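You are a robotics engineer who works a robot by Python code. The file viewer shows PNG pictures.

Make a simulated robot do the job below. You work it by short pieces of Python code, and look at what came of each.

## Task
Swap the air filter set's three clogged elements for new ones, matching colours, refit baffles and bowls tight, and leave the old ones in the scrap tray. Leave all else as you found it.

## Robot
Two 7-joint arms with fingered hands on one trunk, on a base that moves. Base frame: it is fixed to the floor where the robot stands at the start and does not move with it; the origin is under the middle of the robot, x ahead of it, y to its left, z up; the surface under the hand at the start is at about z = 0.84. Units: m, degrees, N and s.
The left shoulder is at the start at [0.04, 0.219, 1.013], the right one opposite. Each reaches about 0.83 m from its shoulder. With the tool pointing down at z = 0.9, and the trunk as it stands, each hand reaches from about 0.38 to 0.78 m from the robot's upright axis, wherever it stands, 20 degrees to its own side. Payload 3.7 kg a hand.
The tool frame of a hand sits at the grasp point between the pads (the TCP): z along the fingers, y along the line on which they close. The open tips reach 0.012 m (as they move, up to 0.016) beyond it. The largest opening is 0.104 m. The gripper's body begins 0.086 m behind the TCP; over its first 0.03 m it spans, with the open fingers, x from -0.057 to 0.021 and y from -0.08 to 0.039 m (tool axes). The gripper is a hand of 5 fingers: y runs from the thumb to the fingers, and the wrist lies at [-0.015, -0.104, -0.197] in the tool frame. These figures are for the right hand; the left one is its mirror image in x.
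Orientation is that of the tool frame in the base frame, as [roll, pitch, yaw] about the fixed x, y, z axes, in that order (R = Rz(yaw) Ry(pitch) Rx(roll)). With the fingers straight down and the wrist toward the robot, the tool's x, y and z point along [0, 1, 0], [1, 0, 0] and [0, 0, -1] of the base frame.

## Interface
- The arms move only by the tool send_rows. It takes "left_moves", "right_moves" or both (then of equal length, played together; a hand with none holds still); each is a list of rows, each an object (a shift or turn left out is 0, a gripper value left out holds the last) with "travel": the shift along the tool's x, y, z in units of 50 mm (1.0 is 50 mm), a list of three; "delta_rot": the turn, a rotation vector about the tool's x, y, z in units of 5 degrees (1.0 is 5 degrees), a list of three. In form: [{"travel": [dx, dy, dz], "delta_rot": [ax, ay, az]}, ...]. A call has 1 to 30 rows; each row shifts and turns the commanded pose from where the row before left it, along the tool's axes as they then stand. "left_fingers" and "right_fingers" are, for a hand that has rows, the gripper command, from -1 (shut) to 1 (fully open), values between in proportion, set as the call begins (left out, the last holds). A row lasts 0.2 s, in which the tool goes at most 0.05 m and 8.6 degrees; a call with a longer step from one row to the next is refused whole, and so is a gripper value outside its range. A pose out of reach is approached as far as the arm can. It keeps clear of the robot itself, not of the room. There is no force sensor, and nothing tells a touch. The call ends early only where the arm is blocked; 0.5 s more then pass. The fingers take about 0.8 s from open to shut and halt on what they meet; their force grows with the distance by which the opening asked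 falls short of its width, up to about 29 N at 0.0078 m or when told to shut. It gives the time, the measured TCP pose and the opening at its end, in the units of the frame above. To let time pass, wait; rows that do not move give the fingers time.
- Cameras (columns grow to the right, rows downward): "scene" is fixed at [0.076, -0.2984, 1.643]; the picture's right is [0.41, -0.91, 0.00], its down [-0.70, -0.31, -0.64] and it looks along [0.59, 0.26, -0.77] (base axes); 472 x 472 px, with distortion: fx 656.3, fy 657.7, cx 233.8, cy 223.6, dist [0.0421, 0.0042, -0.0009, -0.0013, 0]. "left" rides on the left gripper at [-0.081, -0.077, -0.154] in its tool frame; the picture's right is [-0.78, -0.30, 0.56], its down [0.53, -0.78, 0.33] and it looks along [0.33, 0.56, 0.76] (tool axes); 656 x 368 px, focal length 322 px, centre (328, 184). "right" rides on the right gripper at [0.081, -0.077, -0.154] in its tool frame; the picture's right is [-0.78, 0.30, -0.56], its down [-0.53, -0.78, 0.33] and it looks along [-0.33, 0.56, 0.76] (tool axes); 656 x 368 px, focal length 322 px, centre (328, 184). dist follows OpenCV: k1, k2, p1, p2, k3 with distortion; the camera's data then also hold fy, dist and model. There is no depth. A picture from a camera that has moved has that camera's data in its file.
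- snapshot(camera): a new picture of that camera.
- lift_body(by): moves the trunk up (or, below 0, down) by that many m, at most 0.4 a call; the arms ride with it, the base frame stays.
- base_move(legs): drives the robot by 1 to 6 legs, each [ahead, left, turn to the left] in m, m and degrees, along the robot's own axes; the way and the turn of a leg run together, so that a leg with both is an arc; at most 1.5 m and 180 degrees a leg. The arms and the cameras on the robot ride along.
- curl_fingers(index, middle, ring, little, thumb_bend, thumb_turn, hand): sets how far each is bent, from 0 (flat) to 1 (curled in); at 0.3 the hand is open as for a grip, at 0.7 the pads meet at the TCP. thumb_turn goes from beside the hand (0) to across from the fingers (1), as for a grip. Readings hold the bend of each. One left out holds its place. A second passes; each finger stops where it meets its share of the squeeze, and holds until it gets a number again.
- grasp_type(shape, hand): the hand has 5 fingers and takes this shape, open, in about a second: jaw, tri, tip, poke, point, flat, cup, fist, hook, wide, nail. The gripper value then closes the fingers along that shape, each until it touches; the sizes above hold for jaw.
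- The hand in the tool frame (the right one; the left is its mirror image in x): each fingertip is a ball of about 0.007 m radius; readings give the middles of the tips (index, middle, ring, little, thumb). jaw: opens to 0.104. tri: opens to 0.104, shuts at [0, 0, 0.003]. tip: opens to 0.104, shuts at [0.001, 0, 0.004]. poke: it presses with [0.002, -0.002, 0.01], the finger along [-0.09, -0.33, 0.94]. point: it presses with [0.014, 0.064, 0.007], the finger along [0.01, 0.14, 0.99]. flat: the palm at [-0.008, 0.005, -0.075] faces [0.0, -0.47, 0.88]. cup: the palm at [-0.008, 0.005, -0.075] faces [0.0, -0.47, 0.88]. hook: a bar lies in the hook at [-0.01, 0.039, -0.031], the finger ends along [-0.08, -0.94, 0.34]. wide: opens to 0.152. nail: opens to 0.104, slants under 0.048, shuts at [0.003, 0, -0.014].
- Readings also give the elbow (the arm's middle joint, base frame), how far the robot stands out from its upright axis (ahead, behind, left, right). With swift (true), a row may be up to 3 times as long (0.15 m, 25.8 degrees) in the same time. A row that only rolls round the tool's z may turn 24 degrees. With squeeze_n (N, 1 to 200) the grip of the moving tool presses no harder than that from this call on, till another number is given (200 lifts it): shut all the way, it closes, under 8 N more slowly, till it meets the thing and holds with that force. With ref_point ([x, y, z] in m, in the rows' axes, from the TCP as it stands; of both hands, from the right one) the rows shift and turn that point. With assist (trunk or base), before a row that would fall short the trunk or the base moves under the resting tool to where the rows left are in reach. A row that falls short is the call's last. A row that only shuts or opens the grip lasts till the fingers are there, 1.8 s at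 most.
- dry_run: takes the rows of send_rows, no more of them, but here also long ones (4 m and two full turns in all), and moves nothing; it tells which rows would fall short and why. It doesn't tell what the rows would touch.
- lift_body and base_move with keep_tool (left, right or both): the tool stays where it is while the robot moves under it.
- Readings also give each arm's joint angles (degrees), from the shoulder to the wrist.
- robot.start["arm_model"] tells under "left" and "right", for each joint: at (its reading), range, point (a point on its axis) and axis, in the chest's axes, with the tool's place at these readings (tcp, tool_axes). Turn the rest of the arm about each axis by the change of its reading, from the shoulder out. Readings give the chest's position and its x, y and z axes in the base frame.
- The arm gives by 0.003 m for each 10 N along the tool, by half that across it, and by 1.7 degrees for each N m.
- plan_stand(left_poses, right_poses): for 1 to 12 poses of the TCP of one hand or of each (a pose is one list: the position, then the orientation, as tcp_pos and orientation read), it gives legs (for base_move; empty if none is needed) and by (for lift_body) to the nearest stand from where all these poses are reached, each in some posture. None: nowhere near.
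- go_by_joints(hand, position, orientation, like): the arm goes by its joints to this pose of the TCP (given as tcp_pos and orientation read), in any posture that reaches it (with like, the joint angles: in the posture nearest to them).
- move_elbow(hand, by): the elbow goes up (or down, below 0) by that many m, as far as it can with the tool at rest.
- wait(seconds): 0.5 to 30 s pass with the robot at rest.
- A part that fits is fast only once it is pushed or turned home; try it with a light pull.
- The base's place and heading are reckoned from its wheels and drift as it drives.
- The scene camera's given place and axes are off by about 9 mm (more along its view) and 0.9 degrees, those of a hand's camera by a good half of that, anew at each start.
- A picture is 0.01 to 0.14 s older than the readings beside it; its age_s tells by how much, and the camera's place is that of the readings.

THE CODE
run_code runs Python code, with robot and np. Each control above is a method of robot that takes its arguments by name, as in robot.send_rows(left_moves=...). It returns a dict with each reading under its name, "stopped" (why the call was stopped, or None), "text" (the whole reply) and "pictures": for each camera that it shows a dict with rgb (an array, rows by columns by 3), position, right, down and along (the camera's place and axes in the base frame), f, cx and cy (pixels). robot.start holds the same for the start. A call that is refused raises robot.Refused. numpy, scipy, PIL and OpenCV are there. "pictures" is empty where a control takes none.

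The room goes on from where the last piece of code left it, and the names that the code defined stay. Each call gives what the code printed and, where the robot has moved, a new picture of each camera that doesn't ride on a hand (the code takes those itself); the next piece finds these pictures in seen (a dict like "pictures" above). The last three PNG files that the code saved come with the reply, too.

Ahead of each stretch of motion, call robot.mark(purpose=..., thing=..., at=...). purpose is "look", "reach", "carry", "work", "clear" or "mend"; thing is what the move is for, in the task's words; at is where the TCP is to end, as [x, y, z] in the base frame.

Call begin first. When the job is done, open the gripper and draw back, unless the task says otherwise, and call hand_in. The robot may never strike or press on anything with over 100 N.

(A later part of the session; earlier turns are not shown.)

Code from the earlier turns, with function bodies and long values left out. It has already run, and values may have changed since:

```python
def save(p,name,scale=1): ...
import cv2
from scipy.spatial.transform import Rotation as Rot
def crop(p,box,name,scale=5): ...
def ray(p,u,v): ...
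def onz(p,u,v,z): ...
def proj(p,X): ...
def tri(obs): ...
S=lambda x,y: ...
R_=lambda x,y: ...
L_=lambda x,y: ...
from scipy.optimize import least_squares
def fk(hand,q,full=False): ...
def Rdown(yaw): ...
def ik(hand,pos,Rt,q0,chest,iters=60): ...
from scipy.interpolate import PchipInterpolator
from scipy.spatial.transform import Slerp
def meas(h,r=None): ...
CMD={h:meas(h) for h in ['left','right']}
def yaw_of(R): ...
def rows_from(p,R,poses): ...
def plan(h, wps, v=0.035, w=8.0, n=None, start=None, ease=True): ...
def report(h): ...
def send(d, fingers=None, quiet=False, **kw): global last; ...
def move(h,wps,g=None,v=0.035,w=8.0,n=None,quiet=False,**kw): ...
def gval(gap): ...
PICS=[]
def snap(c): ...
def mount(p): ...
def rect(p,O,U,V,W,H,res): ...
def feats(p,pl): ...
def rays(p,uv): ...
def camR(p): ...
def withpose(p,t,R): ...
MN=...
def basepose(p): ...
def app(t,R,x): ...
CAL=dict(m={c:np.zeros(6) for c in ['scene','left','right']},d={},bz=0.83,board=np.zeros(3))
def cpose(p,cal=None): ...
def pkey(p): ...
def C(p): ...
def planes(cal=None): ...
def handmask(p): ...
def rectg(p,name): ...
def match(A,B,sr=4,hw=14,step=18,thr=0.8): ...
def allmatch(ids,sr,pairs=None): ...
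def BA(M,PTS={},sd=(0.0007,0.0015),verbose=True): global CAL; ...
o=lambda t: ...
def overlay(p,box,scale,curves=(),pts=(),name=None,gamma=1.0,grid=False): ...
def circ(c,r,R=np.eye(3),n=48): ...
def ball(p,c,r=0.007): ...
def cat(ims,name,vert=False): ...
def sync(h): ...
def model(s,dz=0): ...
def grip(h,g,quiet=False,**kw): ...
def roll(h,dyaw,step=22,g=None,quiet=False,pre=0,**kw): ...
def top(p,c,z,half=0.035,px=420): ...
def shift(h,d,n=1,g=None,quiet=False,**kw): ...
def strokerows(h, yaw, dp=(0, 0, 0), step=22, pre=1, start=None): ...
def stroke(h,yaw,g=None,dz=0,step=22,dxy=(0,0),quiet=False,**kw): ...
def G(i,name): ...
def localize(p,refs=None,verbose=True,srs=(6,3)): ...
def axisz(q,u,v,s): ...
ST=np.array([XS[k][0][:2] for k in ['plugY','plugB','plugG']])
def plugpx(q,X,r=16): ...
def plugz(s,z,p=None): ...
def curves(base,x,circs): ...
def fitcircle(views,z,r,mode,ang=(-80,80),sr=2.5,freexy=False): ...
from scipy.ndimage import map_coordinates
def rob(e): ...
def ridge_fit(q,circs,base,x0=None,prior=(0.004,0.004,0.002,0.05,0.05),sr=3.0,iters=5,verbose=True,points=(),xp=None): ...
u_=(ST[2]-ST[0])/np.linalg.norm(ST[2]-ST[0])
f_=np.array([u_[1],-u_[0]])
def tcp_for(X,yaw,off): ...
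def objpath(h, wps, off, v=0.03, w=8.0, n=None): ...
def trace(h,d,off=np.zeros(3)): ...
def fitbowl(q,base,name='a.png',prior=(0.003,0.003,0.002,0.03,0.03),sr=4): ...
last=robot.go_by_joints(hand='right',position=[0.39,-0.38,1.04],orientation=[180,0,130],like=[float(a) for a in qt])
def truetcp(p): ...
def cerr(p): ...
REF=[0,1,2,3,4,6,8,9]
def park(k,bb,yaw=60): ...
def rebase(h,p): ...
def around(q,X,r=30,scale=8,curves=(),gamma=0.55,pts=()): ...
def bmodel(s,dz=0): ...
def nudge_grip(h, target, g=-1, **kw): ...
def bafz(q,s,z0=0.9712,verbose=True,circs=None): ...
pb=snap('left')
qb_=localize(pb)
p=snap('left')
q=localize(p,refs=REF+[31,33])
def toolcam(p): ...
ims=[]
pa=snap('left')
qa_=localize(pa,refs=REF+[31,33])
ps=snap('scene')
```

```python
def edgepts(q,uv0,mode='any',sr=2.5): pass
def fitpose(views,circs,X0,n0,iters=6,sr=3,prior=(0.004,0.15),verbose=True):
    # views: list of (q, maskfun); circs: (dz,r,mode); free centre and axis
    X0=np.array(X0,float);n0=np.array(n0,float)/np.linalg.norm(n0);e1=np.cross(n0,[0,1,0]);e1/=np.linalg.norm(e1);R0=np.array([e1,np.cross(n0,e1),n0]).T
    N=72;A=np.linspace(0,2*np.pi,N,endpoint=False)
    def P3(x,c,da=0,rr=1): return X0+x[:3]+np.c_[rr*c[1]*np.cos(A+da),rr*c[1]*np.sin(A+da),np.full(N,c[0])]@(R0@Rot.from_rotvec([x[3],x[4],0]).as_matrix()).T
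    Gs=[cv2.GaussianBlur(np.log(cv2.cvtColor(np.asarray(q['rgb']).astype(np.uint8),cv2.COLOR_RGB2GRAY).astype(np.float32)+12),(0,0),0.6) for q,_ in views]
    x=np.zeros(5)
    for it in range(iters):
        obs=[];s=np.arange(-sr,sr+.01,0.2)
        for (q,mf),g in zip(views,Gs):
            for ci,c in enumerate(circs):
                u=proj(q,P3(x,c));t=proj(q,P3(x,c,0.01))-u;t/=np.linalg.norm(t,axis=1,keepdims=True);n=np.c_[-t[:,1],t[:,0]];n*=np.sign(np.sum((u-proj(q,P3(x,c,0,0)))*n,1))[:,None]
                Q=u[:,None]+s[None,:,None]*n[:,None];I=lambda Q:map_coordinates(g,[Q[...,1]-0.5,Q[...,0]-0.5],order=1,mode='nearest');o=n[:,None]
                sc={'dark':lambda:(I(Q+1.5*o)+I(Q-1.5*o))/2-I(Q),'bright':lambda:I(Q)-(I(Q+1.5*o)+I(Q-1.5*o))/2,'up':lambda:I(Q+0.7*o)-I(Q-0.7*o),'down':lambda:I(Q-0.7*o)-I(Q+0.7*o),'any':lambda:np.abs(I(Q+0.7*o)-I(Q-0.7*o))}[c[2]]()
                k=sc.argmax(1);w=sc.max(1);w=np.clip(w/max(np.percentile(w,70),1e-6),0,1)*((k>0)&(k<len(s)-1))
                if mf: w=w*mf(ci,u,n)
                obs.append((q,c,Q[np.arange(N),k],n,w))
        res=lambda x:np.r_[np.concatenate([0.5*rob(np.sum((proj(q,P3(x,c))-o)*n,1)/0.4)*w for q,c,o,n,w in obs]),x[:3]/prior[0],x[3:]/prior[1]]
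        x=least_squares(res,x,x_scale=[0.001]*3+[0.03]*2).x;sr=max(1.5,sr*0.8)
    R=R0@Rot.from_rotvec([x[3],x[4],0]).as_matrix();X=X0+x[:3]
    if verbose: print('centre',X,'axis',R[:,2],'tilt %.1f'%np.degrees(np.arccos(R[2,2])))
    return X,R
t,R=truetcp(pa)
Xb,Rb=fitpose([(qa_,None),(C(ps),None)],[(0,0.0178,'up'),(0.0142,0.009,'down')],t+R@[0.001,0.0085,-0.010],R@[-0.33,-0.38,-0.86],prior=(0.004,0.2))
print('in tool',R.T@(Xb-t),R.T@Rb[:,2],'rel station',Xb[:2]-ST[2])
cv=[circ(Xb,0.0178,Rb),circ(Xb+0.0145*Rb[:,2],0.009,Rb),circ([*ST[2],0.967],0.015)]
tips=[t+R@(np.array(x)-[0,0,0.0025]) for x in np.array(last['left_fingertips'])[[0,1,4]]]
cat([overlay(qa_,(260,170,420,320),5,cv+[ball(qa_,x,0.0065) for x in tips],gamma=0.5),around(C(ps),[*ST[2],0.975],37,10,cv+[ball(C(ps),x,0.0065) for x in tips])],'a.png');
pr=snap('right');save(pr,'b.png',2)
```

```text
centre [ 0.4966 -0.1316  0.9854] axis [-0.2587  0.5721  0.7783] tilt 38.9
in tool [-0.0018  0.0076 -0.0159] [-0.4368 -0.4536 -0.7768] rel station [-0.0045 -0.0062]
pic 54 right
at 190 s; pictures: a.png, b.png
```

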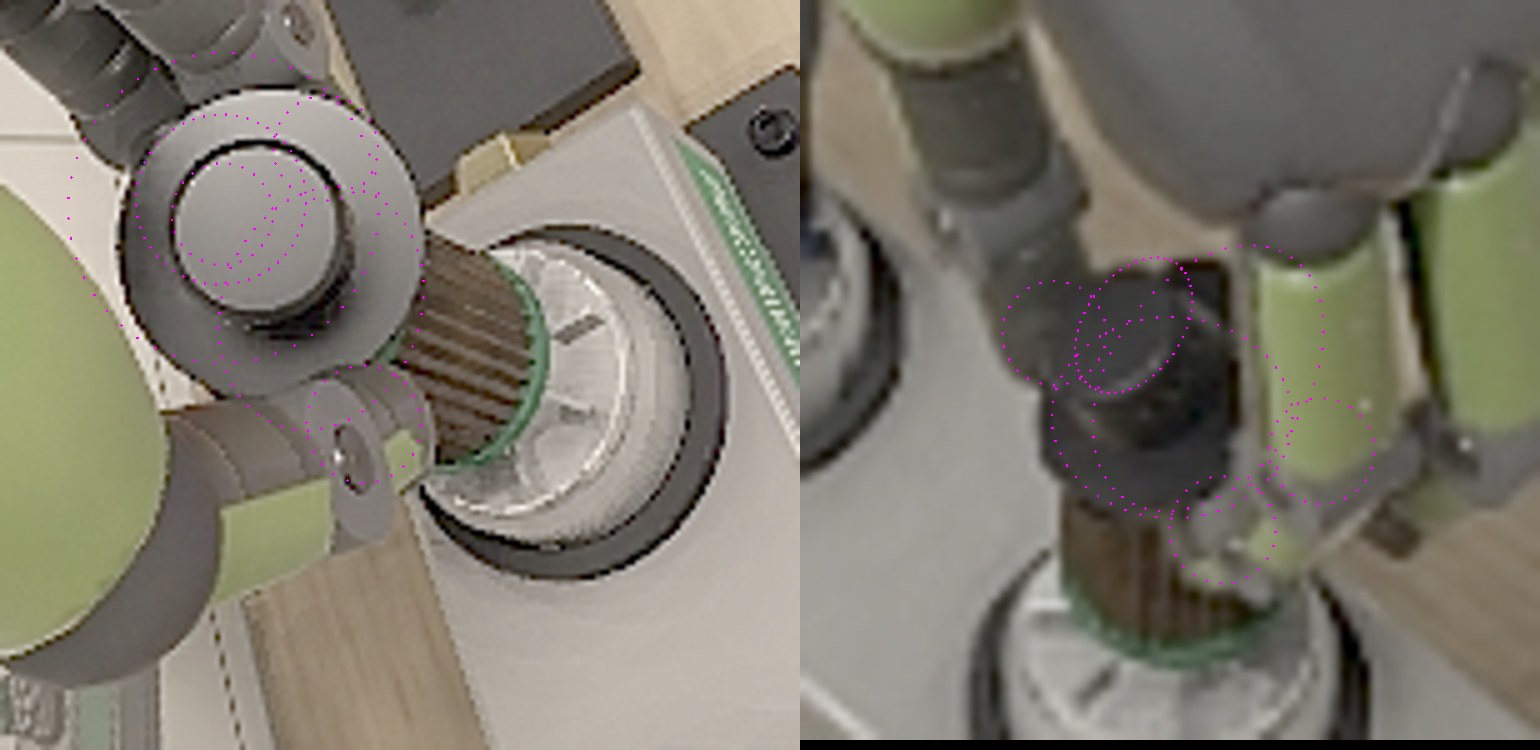

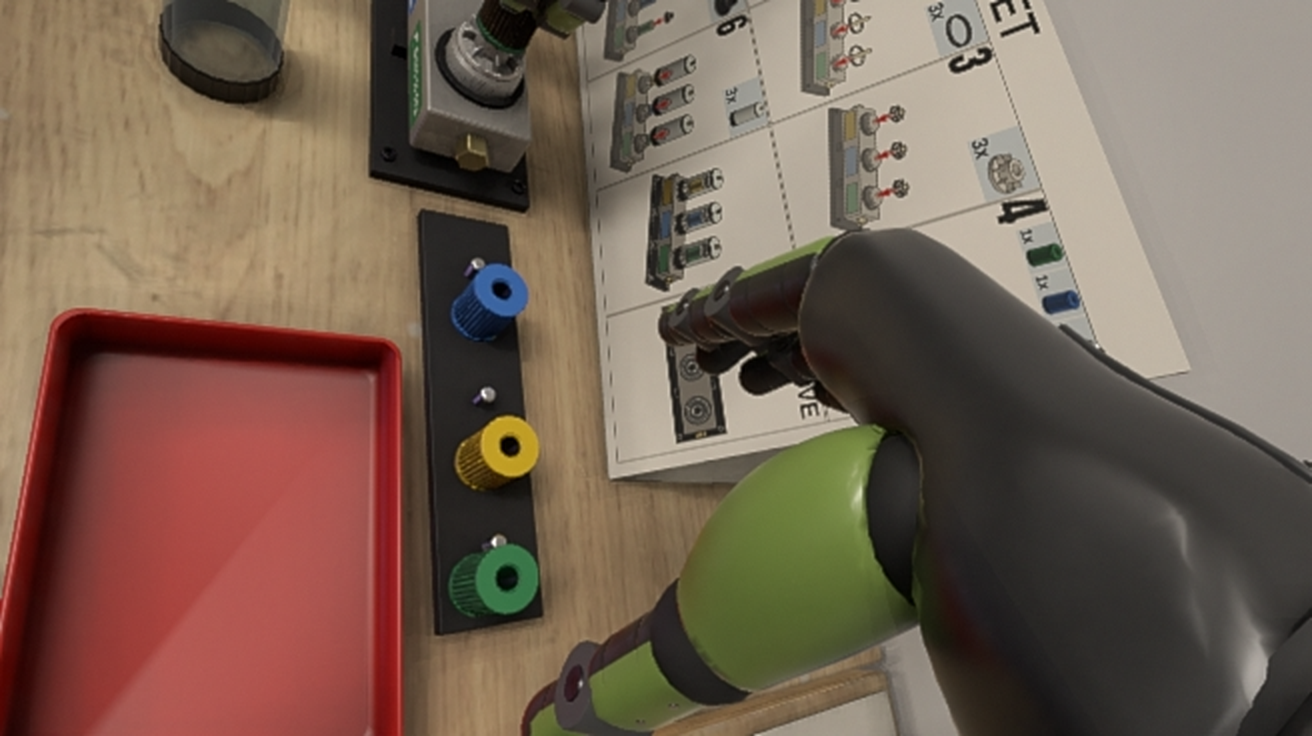

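```python
u,v=proj(C(ps),[*ST[2],0.975]);o0=(int(u)-37,int(v)-37)
H,e=tri([(qa_,260+256/5,170+228/5),(C(ps),o0[0]+30.8,o0[1]+33.5)]);print(H,e)
o_,d_=ray(qa_,260+272/5,170+243/5);k=(H-o_)@d_;k+=np.sqrt(0.0145**2-np.linalg.norm(H-o_-k*d_)**2);Xb=o_+k*d_;nb_=(H-Xb)/0.0145;print(Xb,nb_,k)
Xb,Rb=fitpose([(qa_,None),(C(ps),lambda ci,u,n:(u[:,0]<o0[0]+40)*(u[:,1]>o0[1]+33)*1.0)],[(0,0.0178,'any'),(0.0142,0.009,'any')],Xb,nb_,prior=(0.001,0.1),sr=1.6)
print('in tool',R.T@(Xb-t),R.T@Rb[:,2],'rel station',Xb[:2]-ST[2])
cv=[circ(Xb,0.0178,Rb),circ(Xb+0.0142*Rb[:,2],0.009,Rb),circ([*ST[2],0.967],0.015)]
cat([overlay(qa_,(260,170,420,320),5,cv,gamma=0.5),around(C(ps),[*ST[2],0.975],37,10,cv,gamma=0.4)],'a.png');
overlay(C(pr),(200,0,330,70),9,gamma=0.5,name='b.png');
```

```text
[ 0.4929 -0.1201  0.9928] [0.0002, 0.0002]
[ 0.4965 -0.1266  0.9804] [-0.2474  0.4528  0.8566] 0.1867780352786604
centre [ 0.4964 -0.1267  0.9808] axis [-0.2853  0.4508  0.8458] tilt 32.2
in tool [-0.0036  0.003  -0.0113] [-0.4218 -0.3303 -0.8444] rel station [-0.0047 -0.0013]
at 190 s; pictures: a.png, b.png
```

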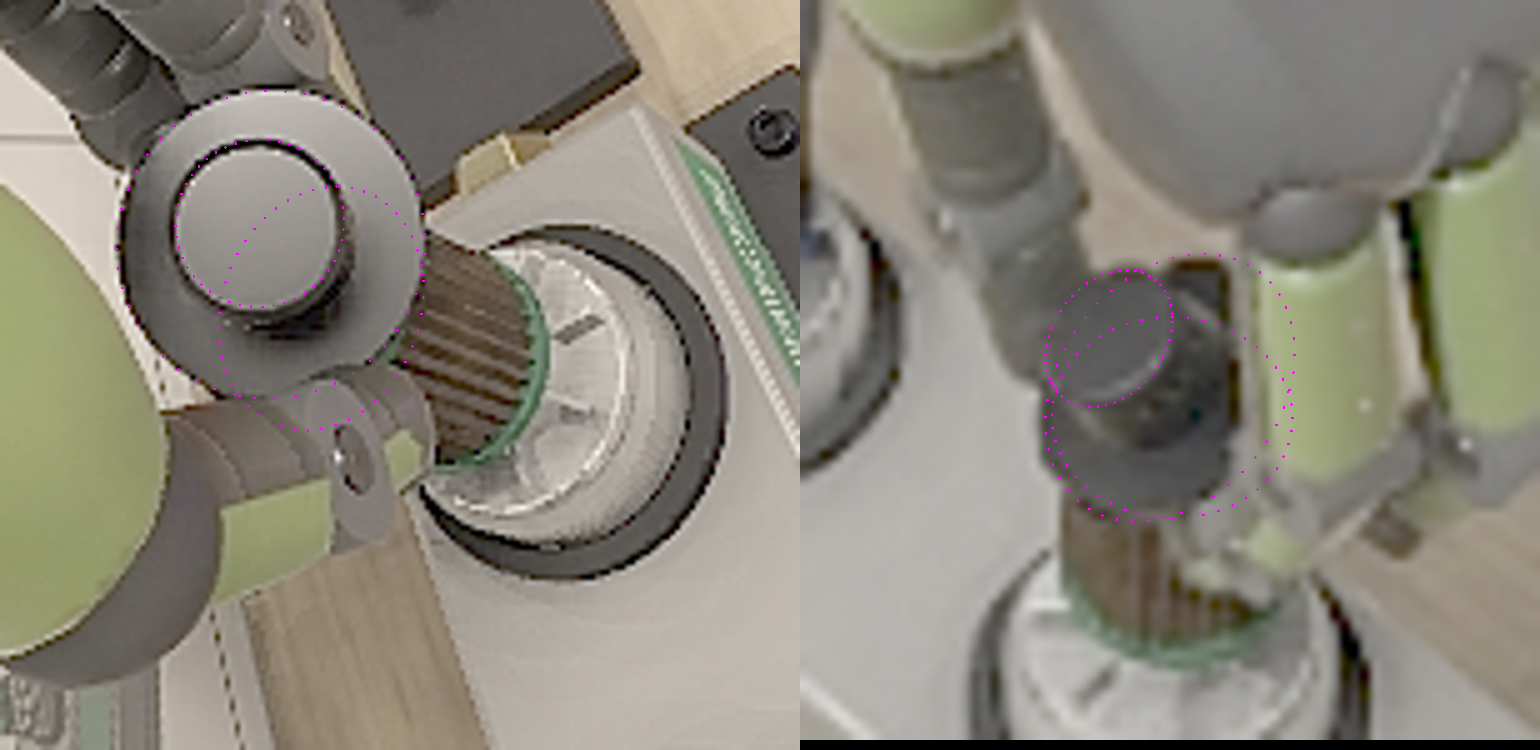

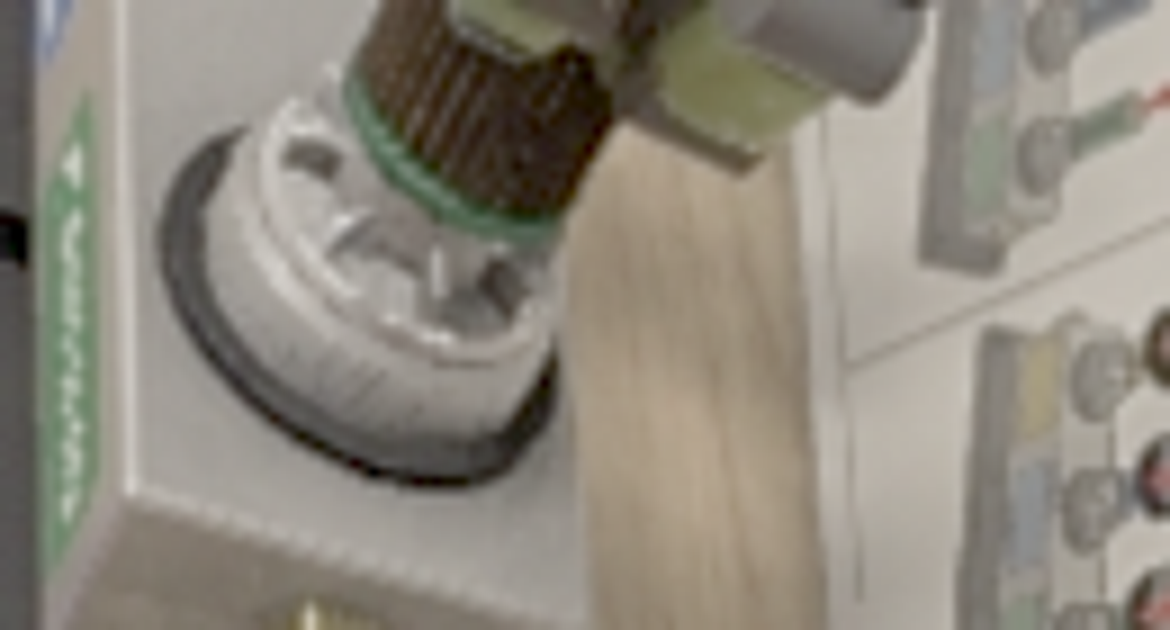

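```python
robot.mark(purpose='mend',thing='carbon baffle on the old element',at=list(CMD['left'][0]+[0,0,0.012]))
shift('left',[0,0,0.012],6);print(last['left_fingertips'])
pa=snap('left');qa_=localize(pa,refs=REF+[31,33]);cerr(pa)
ps=snap('scene')
cat([overlay(qa_,(260,170,420,320),5,gamma=0.5),around(C(ps),[*ST[2],0.975],37,10)],'a.png');
```

```text
left t=191.5 pos [ 0.5011 -0.1254  0.9809] yaw -19.5 err mm [-0.  -0.   0.1] deg [0.03 0.09 0.5 ] gap 0.0209 stopped None
[[-0.0096, 0.0158, 0.0041], [0.0084, 0.0179, 0.0034], [0.0248, -0.0049, -0.0659], [0.0363, -0.0059, -0.0706], [0.0001, -0.0183, 0.0024]]
pic 55 left
loc 55 {'board': 10, 'bench': 253} med 0.07 [ 0.3 -0.3 -0.4] [ 0.05  0.14 -0.11]
camera-based err mm [-1.   0.4  0.1] deg [0.09 0.26 0.51]
pic 56 scene
at 191 s; pictures: scene, a.png
```

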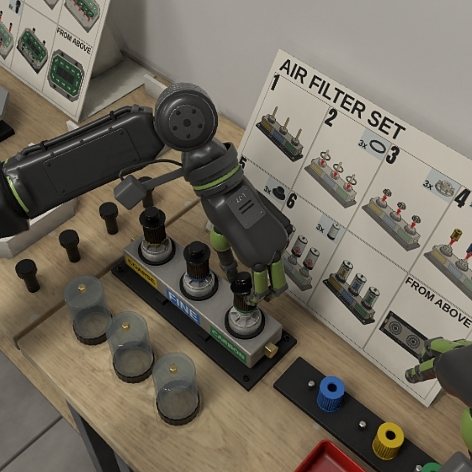

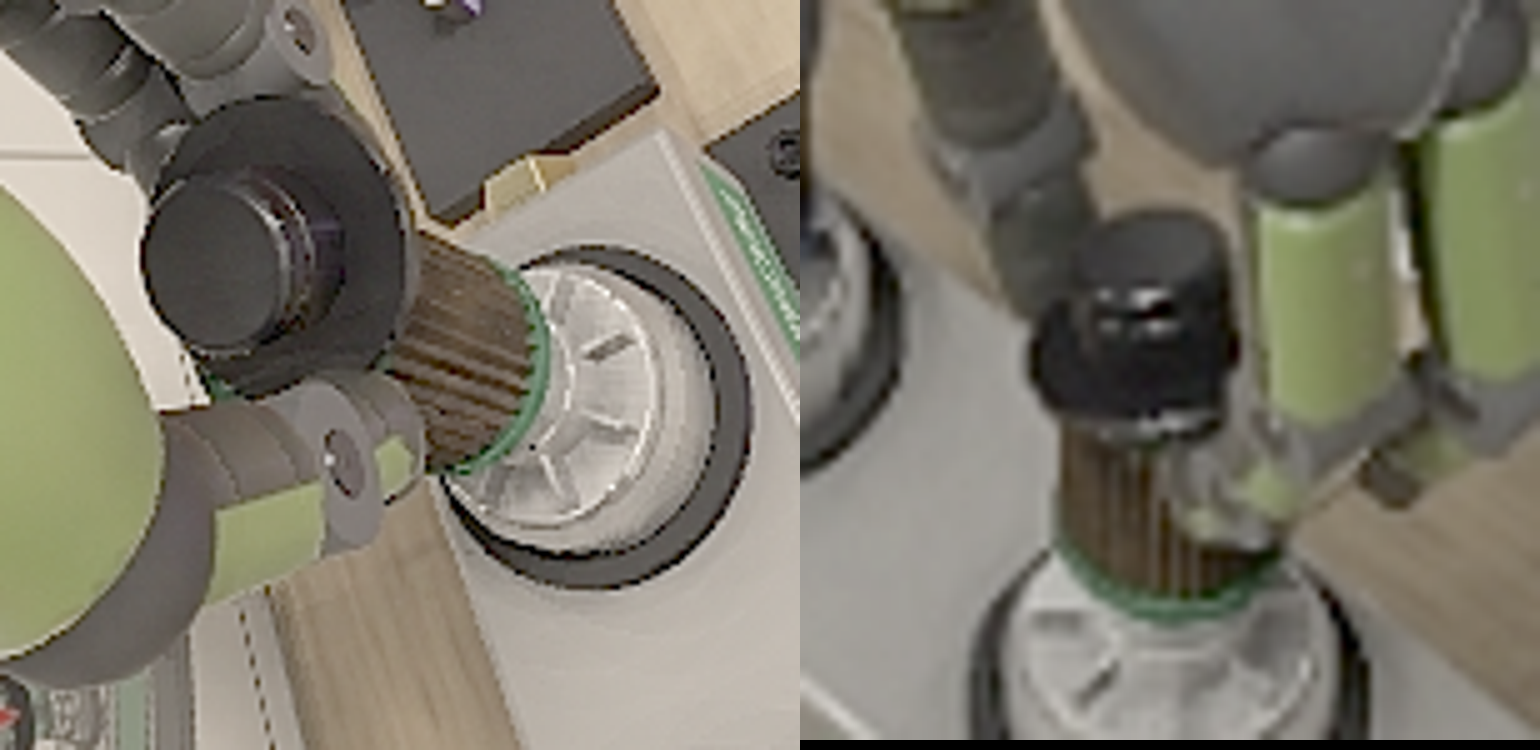

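```python
t,R=truetcp(pa)
H,e=tri([(qa_,260+214/5,170+262/5),(C(ps),o0[0]+35.2,o0[1]+25.2)]);print(H,e)
o_,d_=ray(qa_,260+290/5,170+245/5);k=(H-o_)@d_;k+=np.sqrt(0.0145**2-np.linalg.norm(H-o_-k*d_)**2);Xb=o_+k*d_;nb_=(H-Xb)/0.0145;print(Xb,nb_,k)
Xb,Rb=fitpose([(qa_,None),(C(ps),lambda ci,u,n:(u[:,0]<o0[0]+40)*1.0)],[(0,0.0178,'any'),(0.0142,0.009,'any')],Xb,nb_,prior=(0.001,0.1),sr=1.6)
print('in tool',R.T@(Xb-t),R.T@Rb[:,2],'rel station',Xb[:2]-ST[2])
Xe,Re=fitpose([(qa_,lambda ci,u,n:(n[:,0]>0.3)*1.0),(C(ps),lambda ci,u,n:(n[:,1]>0.5)*1.0)],[(0,0.015,'up')],[*ST[2],0.9435],[0,0,1],prior=(0.004,0.01),sr=3)
cv=[circ(Xb,0.0178,Rb),circ(Xb+0.0142*Rb[:,2],0.009,Rb),circ(Xe,0.015,Re)]
cat([overlay(qa_,(260,170,420,320),5,cv,gamma=0.5),around(C(ps),[*ST[2],0.975],37,10,cv,gamma=0.4)],'a.png');
q21=localize(PICS[21],srs=(10,4,3))
for nm,(x_,y_,z_) in dict(c1=(55,310,0.868),c2=(402,340,0.868),e1=(0,640,0.868),e2=(400,730,0.868),f1=(88,352,0.845),f2=(376,375,0.845)).items():
    X=onz(q21,x_/2,y_/2,z_);print(nm,X,((X[:2]-ST[0])@u_).round(4),((X[:2]-ST[0])@f_).round(4))
print(tri([(q21,396/2,345/2),(C(22),780/2.4,1058/2.4),(C(2),120+460/5,170+630/5)]))
```

```text
[ 0.4993 -0.1228  1.0028] [0.0002, 0.0002]
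[ 0.4951 -0.1263  0.9894] [0.2874 0.239  0.9275] 0.18828287261190912
centre [ 0.4965 -0.127   0.9903] axis [0.2166 0.3091 0.926 ] tilt 22.2
in tool [-0.0029  0.0031 -0.0094] [ 0.0965 -0.3637 -0.9265] rel station [-0.0047 -0.0017]
centre [ 0.5011 -0.1249  0.9445] axis [ 0.0003 -0.      1.    ] tilt 0.0
loc 21 {'board': 828, 'bench': 286} med 0.09 [ 0.2 -0.3  2.4] [ 0.1  -0.01  0.02]
c1 [ 0.2831 -0.2247  0.868 ] 0.3401 0.1704
c2 [ 0.4089 -0.2685  0.868 ] 0.3379 0.0372
e1 [ 0.2418 -0.3407  0.868 ] 0.4632 0.1691
e2 [ 0.3451 -0.438   0.868 ] 0.5189 0.0386
f1 [ 0.2888 -0.2359  0.845 ] 0.3486 0.1612
f2 [ 0.3977 -0.2773  0.845 ] 0.3499 0.0447
(array([ 0.4009, -0.2728,  0.8758]), [0.0011, 0.0007, 0.0005])
at 191 s; pictures: a.png
```

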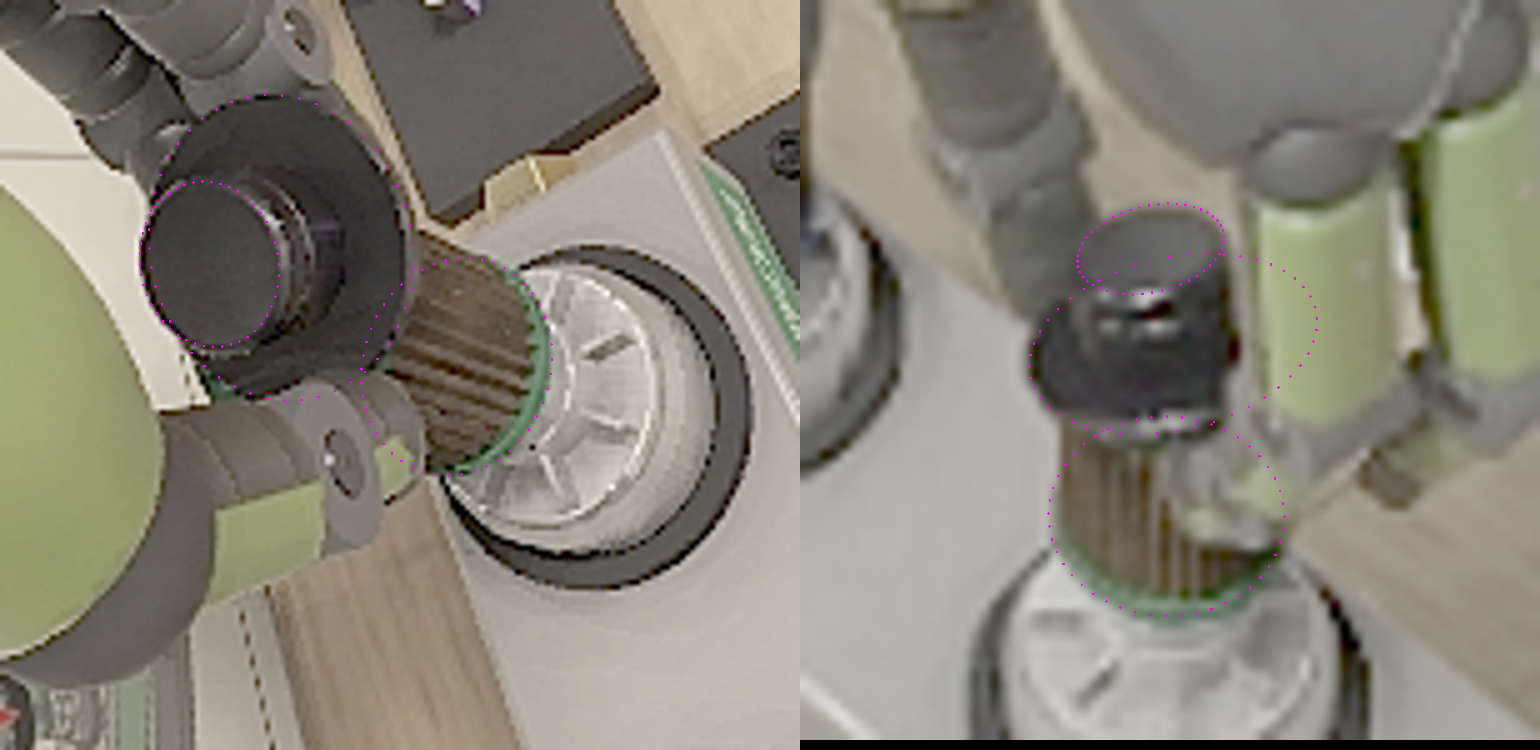

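```python
def smooth(h,wps,v,w=5.0,start=None):
    # like plan, but with long soft ends
    p0,R0=start or CMD[h]
    ps=[p0]+[np.array(x[0],float) for x in wps];Rs=[R0]+[(Rdown(x[1]) if np.isscalar(x[1]) else x[1]) for x in wps]
    d=[max(np.linalg.norm(ps[i+1]-ps[i])/v,np.degrees(Rot.from_matrix(Rs[i].T@Rs[i+1]).magnitude())/w,1e-3) for i in range(len(ps)-1)]
    s=np.r_[0,np.cumsum(d)];f=PchipInterpolator(s,np.array(ps),axis=0);sl=Slerp(s,Rot.from_matrix(np.array(Rs)))
    N=int(np.ceil(s[-1]))+3;wt=np.ones(N);wt[:3]=[0.25,0.5,0.8];wt[-3:]=[0.75,0.45,0.2]
    u=np.minimum(np.cumsum(wt)/wt.sum()*s[-1],s[-1]);poses=[(f(x),sl(x).as_matrix()) for x in u]
    return rows_from(p0,R0,poses),poses[-1]
SP=ST[0]+0.283*u_+0.11*f_;print(SP)
p0=CMD['left'][0]
d=smooth('left',[(p0+[0,0,0.03],-20),(p0+[-0.001,0,0.05],-20),([0.465,-0.14,1.033],-15),([0.39,-0.18,0.98],-5),([*(SP+[0.003,0.001]),0.925],0),([*SP,0.886],0)],v=0.014)
tx=robot.dry_run(left_moves=d[0])['text'];print(len(d[0]),tx)
if tx.startswith('every'):
    robot.mark(purpose='mend',thing='carbon baffle on the old element',at=[*SP,0.879])
    send({'left':d});print(last['left_fingertips'])
    pa=snap('left');qa_=localize(pa,refs=REF+[31,33,42,21]);cerr(pa)
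    ps=snap('scene');pr=snap('right')
    cat([overlay(qa_,(260,170,420,320),5,gamma=0.5),around(C(ps),[*SP,0.875],37,10)],'a.png');save(pr,'b.png',2)
```

```text
[ 0.3595 -0.1919]
24 every row is in reach
left fingertips at the last pose, as now bent (base frame): [[0.351, -0.209, 0.882], [0.368, -0.211, 0.884], [0.385, -0.188, 0.953], [0.397, -0.187, 0.958], [0.36, -0.175, 0.885]]
left t=196.6 pos [ 0.3616 -0.1934  0.8864] yaw 0.0 err mm [ 2.1 -1.5  0.4] deg [ 0.2 -0.1  0. ] gap 0.0211 stopped None
[[-0.0096, 0.0158, 0.0041], [0.0106, 0.0178, 0.0033], [0.0249, -0.0037, -0.0663], [0.0363, -0.0059, -0.0706], [0.0001, -0.0183, 0.0024]]
pic 57 left
loc 57 {'bench': 89} med 0.12 [ 1.7  0.1 -1.3] [ 0.02  0.07 -0.09]
camera-based err mm [ 0.1 -0.2  0.3] deg [0.19 0.01 0.04]
pic 58 scene
pic 59 right
at 197 s; pictures: scene, a.png, b.png
```

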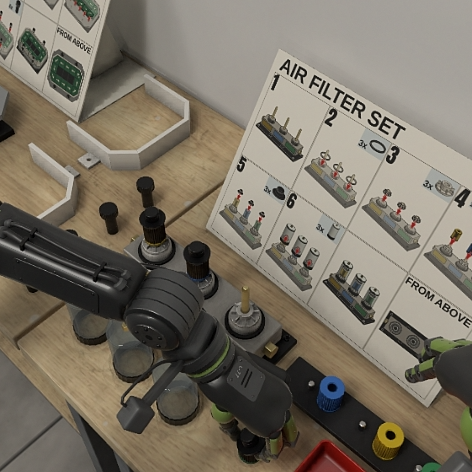

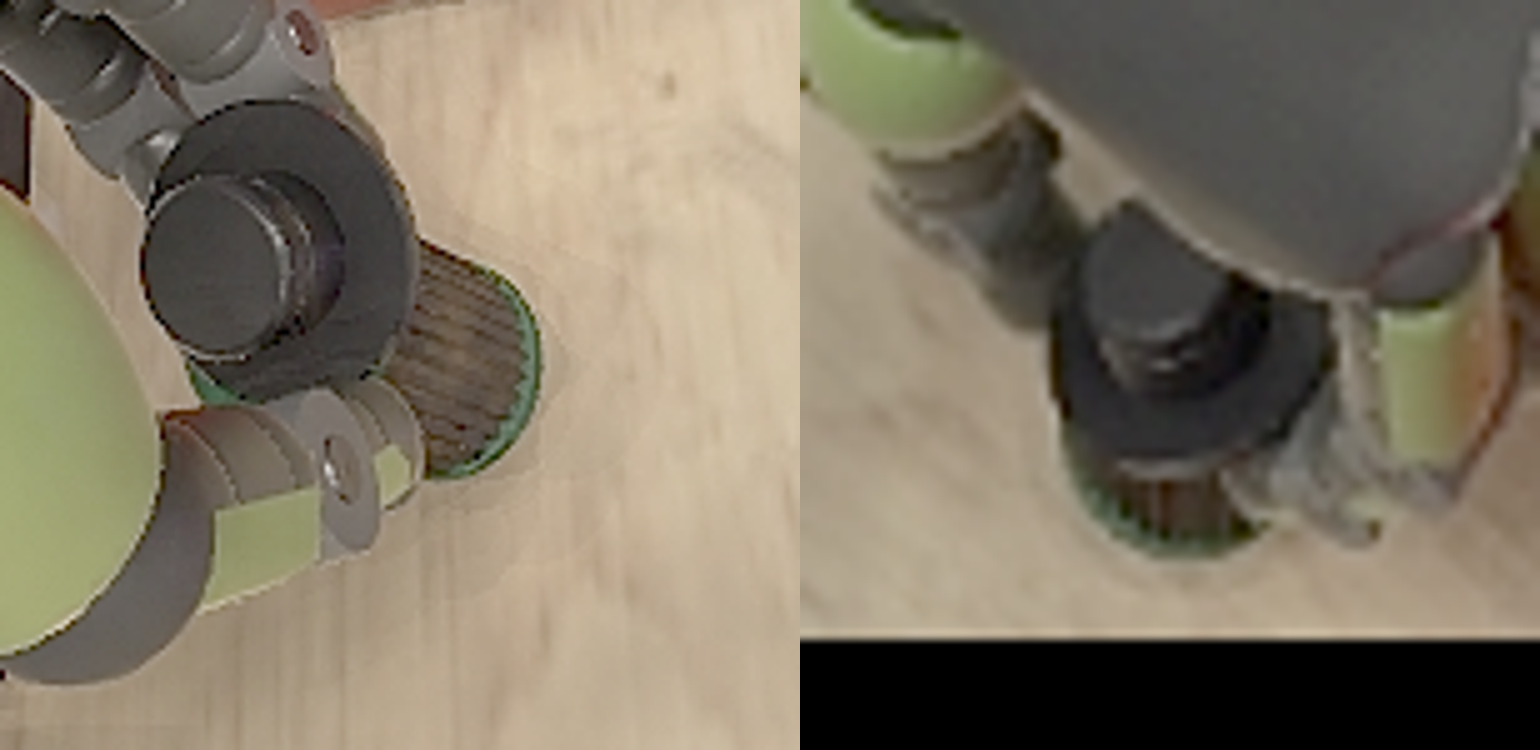

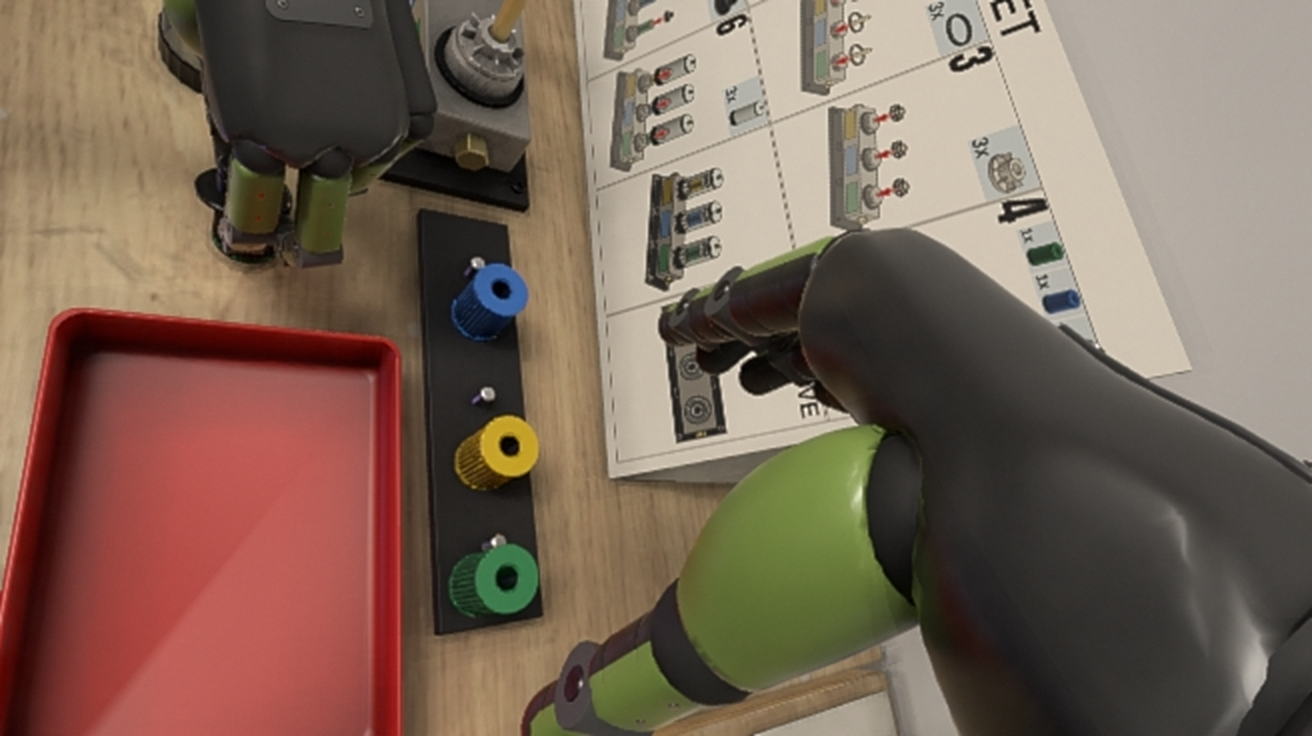

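```python
Xe,Re=fitpose([(qa_,lambda ci,u,n:(n[:,0]>0.3)*1.0),(C(ps),lambda ci,u,n:(n[:,1]>0.3)*(n[:,0]<0.4)*1.0)],[(0,0.015,'up')],[*SP,0.8495],[0,0,1],prior=(0.004,0.02),sr=3)
print(Xe-truetcp(pa)[0])
cat([around(C(ps),[*ST[2],0.945],36,14,gamma=0.8),overlay(C(pr),(205,0,285,72),12,gamma=0.8)],'a.png')
for z in [0.97,0.975,0.98]: print(z,proj(C(ps),[*ST[2],z]),(proj(C(ps),[*ST[2],z])-(np.floor(proj(C(ps),[*ST[2],0.945]))-36))*14)
```

```text
centre [ 0.3625 -0.1919  0.8488] axis [0.0027 0.0018 1.    ] tilt 0.2
[ 0.0028  0.0001 -0.0375]
0.97 [245.254  291.2809] [521.5561 353.9323]
0.975 [245.313  288.9999] [522.3815 321.9985]
0.98 [245.3725 286.6974] [523.2145 289.7639]
at 197 s; pictures: a.png
```

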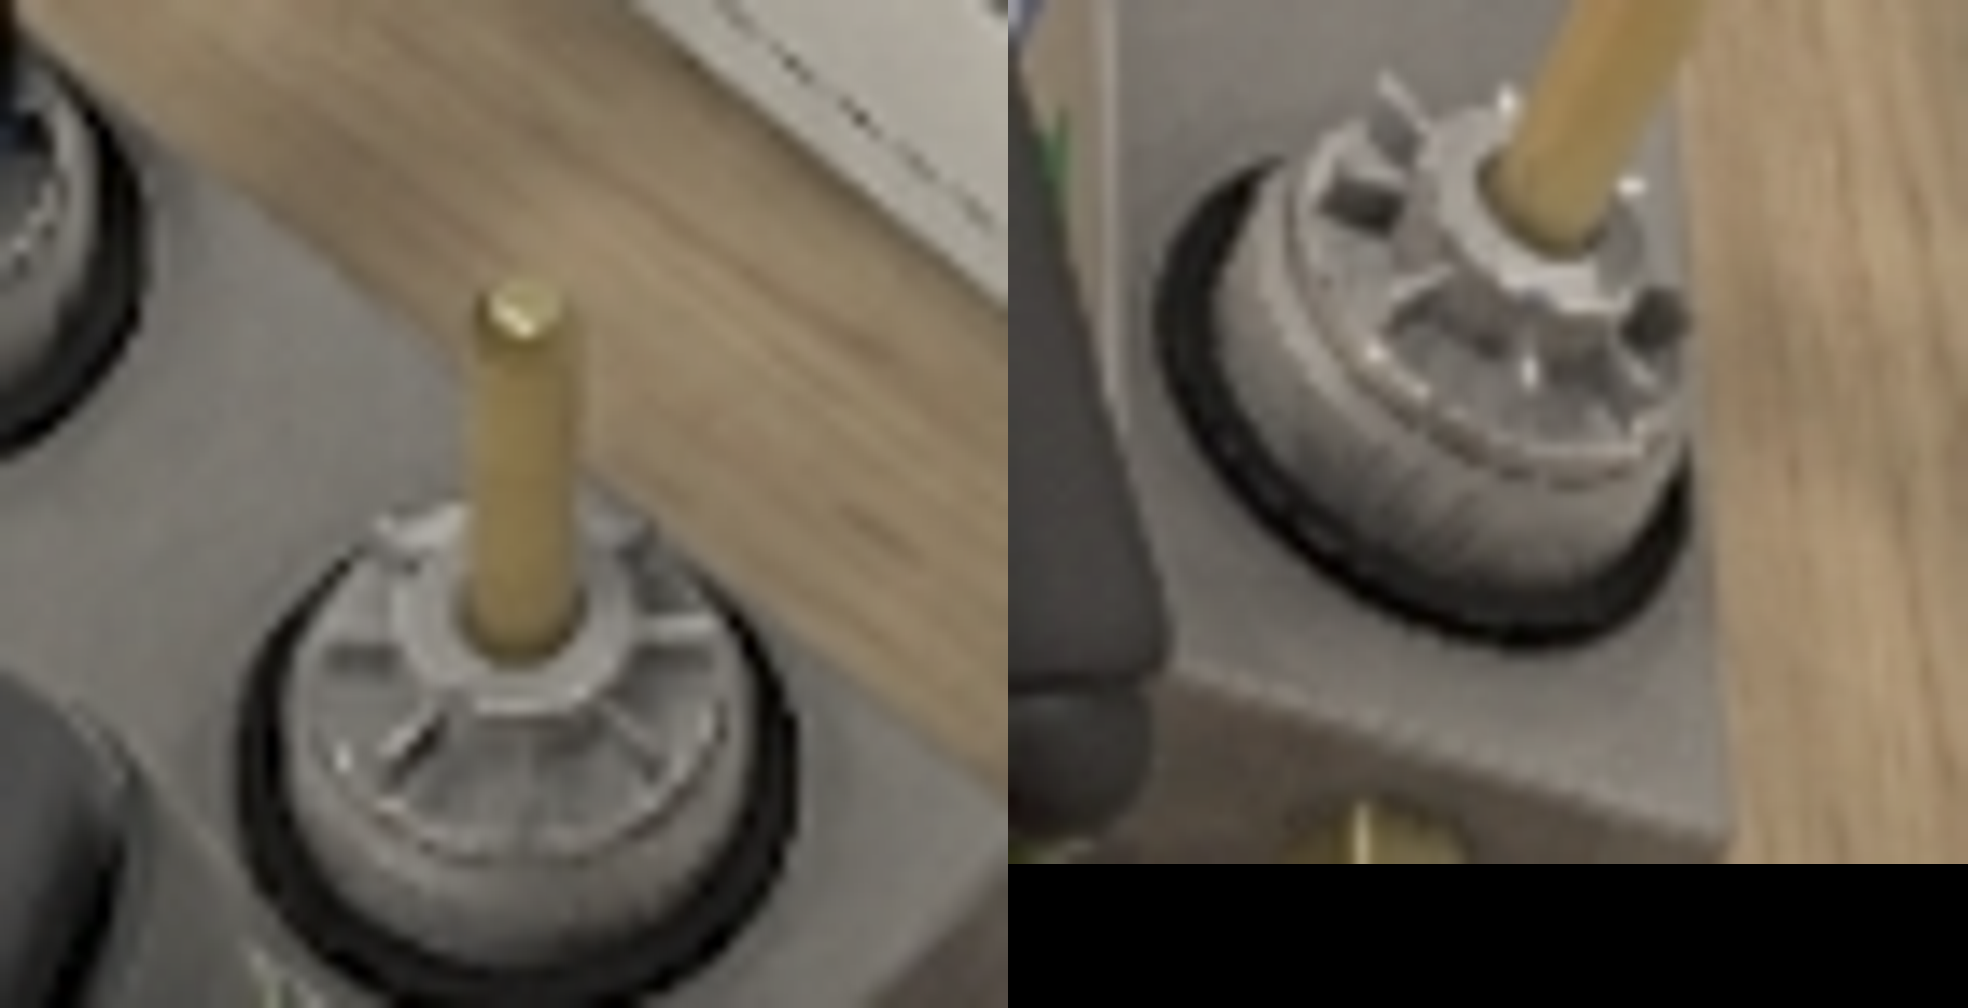

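```python
shift('left',[0,0,-0.0072],4)
for gp in [0.030,0.036,0.044]:
    grip('left',gval(gp),quiet=True);print(last['left_fingertips'])
pa=snap('left');qa_=localize(pa,refs=REF+[31,33,42,21]);cerr(pa)
ps=snap('scene');pr=snap('right')
cat([overlay(qa_,(260,170,420,320),5,gamma=0.5),around(C(ps),[*SP,0.875],37,10)],'a.png');
```

```text
left t=197.9 pos [ 0.3597 -0.1933  0.8807] yaw 0.0 err mm [ 0.2 -1.4  1.9] deg [ 0.1 -0.1  0. ] gap 0.0211 stopped None
[[-0.0098, 0.0211, 0.0044], [0.0092, 0.0215, 0.0041], [0.0247, -0.0058, -0.0616], [0.0381, -0.0065, -0.0675], [0.0013, -0.0234, 0.0014]]
[[-0.0088, 0.0253, 0.0036], [0.0093, 0.0241, 0.0037], [0.0253, -0.007, -0.0563], [0.0359, -0.0088, -0.0623], [0.0001, -0.0246, 0.002]]
[[-0.0087, 0.0296, 0.0041], [0.0091, 0.0285, 0.004], [0.0249, -0.007, -0.0544], [0.0359, -0.0088, -0.0623], [0.0001, -0.0293, 0.0025]]
pic 60 left
loc 60 {'bench': 76} med 0.11 [ 0.3  0.5 -0.2] [-0.04  0.05 -0.04]
camera-based err mm [-0.7  0.2  0.4] deg [ 0.24 -0.05  0.04]
pic 61 scene
pic 62 right
at 200 s; pictures: scene, a.png
```

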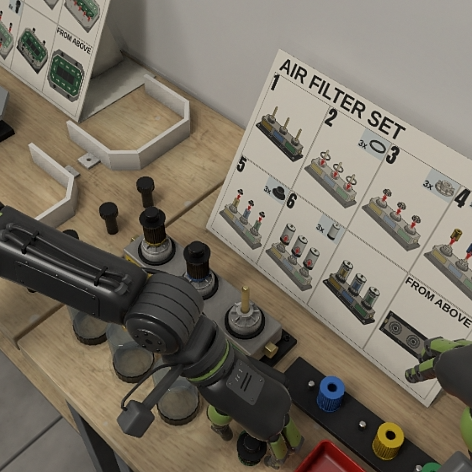

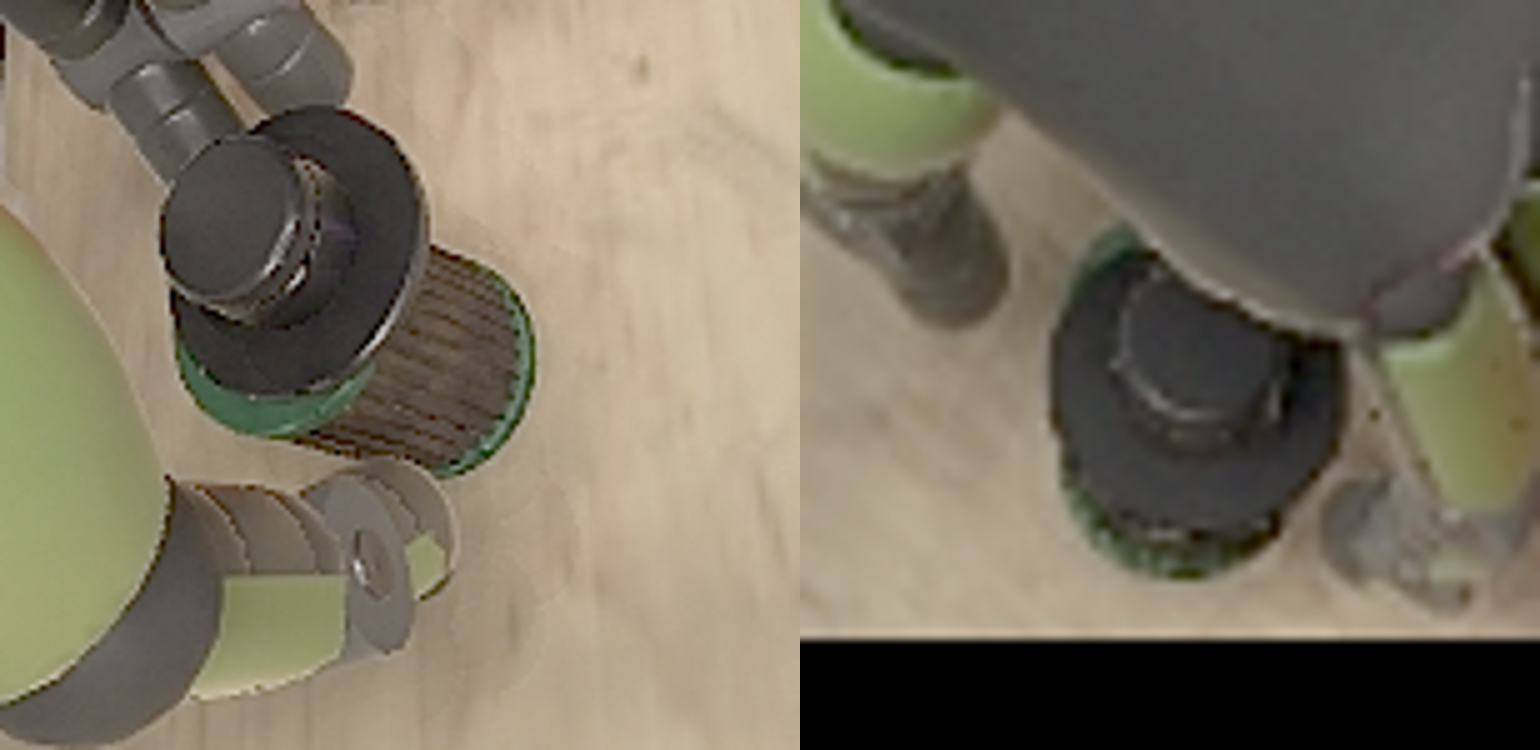

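```python
u,v=proj(C(ps),[*SP,0.875]);o0=(int(u)-37,int(v)-37)
H,e=tri([(qa_,260+232/5,170+220/5),(C(ps),o0[0]+39.6,o0[1]+34.5)]);print(H,e)
Xb,Rb=fitpose([(qa_,lambda ci,u,n:((n[:,0]>-0.3)|(ci==1))*1.0),(C(ps),lambda ci,u,n:(n[:,1]>-0.3)*1.0)],[(0,0.0178,'any'),(0.0142,0.009,'any')],H-[0,0,0.0142],[0,0,1],prior=(0.001,0.05),sr=2)
Xe,Re=fitpose([(qa_,lambda ci,u,n:(n[:,0]>0.3)*1.0),(C(ps),lambda ci,u,n:(n[:,1]>0.3)*(n[:,0]<0.6)*1.0)],[(0,0.015,'up')],[0.3625,-0.1919,0.8425],[0,0,1],prior=(0.003,0.01),sr=3)
OLD_G=Xe.copy()
cv=[circ(Xb,0.0178,Rb),circ(Xb+0.0142*Rb[:,2],0.009,Rb),circ(Xe,0.015,Re),circ(Xe+[0,0,0.04],0.015)]
cat([overlay(qa_,(260,170,420,320),5,cv,gamma=0.5),around(C(ps),[*SP,0.875],37,10,cv,gamma=0.4)],'a.png');
```

```text
[ 0.3551 -0.1956  0.8975] [0.0, 0.0]
centre [ 0.3559 -0.1958  0.8845] axis [-0.0464  0.0421  0.998 ] tilt 3.6
centre [ 0.3619 -0.192   0.8427] axis [0.0004 0.0003 1.    ] tilt 0.0
at 200 s; pictures: a.png
```

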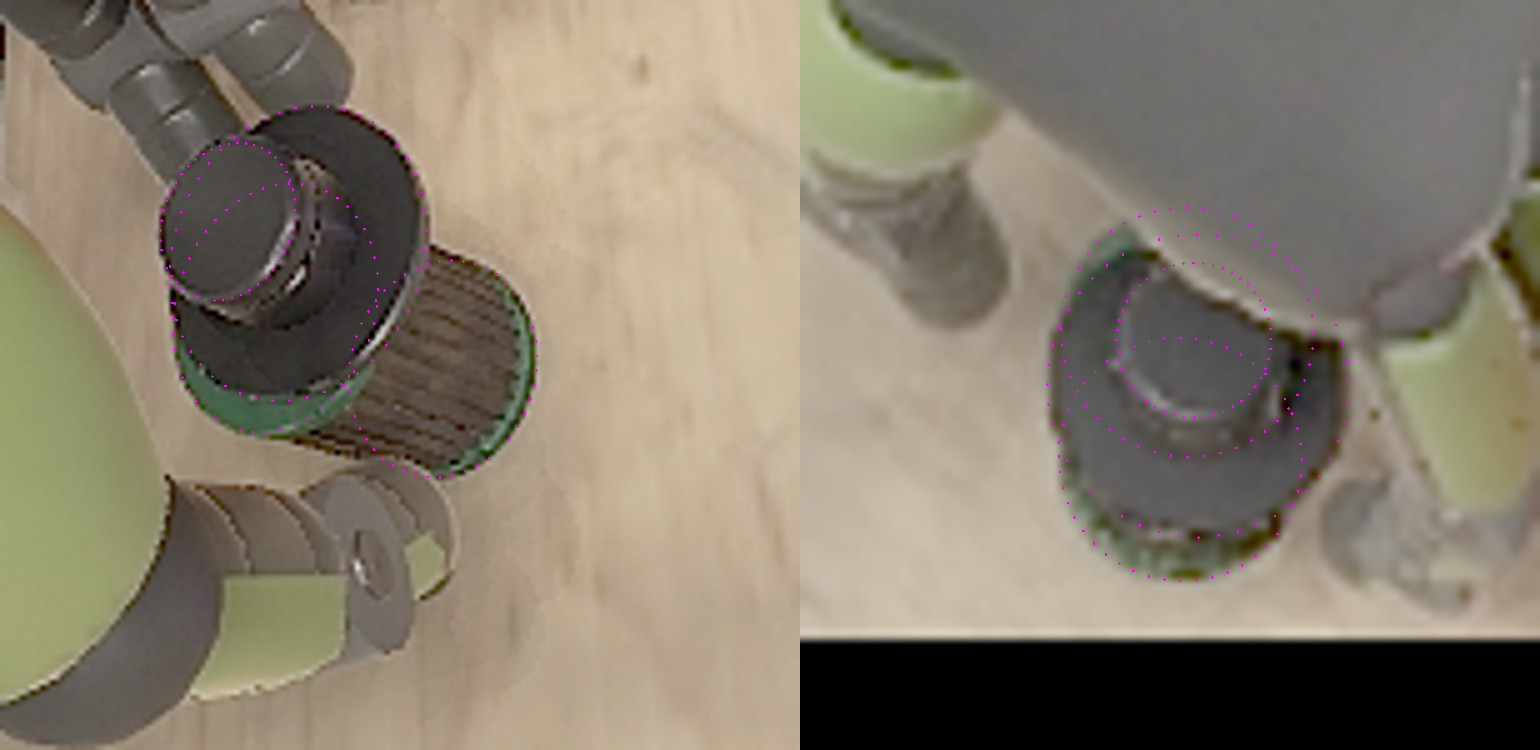

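```python
rebase('left',pa)
HB=np.array([0.3553,-0.1956])
robot.mark(purpose='mend',thing='carbon baffle',at=[*HB,0.8945])
p0,R0=CMD['left']
poses=[(np.array([*HB,p0[2]+0.001]),R0),(np.array([*HB,0.888]),R0),(np.array([*HB,0.8945]),R0)]
send({'left':(rows_from(p0,R0,poses),poses[-1])},{'left':gval(0.052)})
pa=snap('left');qa_=localize(pa,refs=REF+[31,33,42,21]);e=cerr(pa)
cv=[circ([*HB,0.884],0.0178),circ([*HB,0.898],0.009)]
a=overlay(qa_,(260,170,420,320),5,cv,gamma=0.5)
if np.abs(e).max()<0.0013:
    grip('left',-1,squeeze_n=10);print(last['left_fingertips'])
    pb=snap('left');qb_=localize(pb,refs=REF+[31,33,42,21]);cerr(pb)
    cat([a,overlay(qb_,(260,170,420,320),5,cv,gamma=0.5)],'a.png')
else: a.save('a.png')
```

```text
left t=201.5 pos [ 0.3563 -0.1964  0.8952] yaw 0.0 err mm [ 1.  -0.8  0.7] deg [ 0.2 -0.1  0. ] gap 0.0516 stopped None
pic 63 left
loc 63 {'bench': 84} med 0.11 [ 1.1 -0.6 -0.4] [-0.01  0.09 -0.06]
camera-based err mm [-0.6 -0.6  0.4] deg [0.23 0.   0.02]
left t=204.0 pos [ 0.3564 -0.1962  0.8947] yaw 0.0 err mm [ 1.1 -0.6  0.2] deg [ 0.2 -0.1  0. ] gap 0.0123 stopped None
[[-0.009, 0.0058, 0.0033], [0.0088, 0.0039, 0.004], [0.0248, -0.0071, -0.0574], [0.0351, -0.0071, -0.0638], [-0.0013, -0.0223, 0.0028]]
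pic 64 left
loc 64 {'bench': 85} med 0.12 [ 1.1 -0.5 -0.4] [-0.02  0.09 -0.07]
camera-based err mm [-0.4 -0.3 -0.1] deg [0.23 0.   0.04]
at 204 s; pictures: scene, a.png
```

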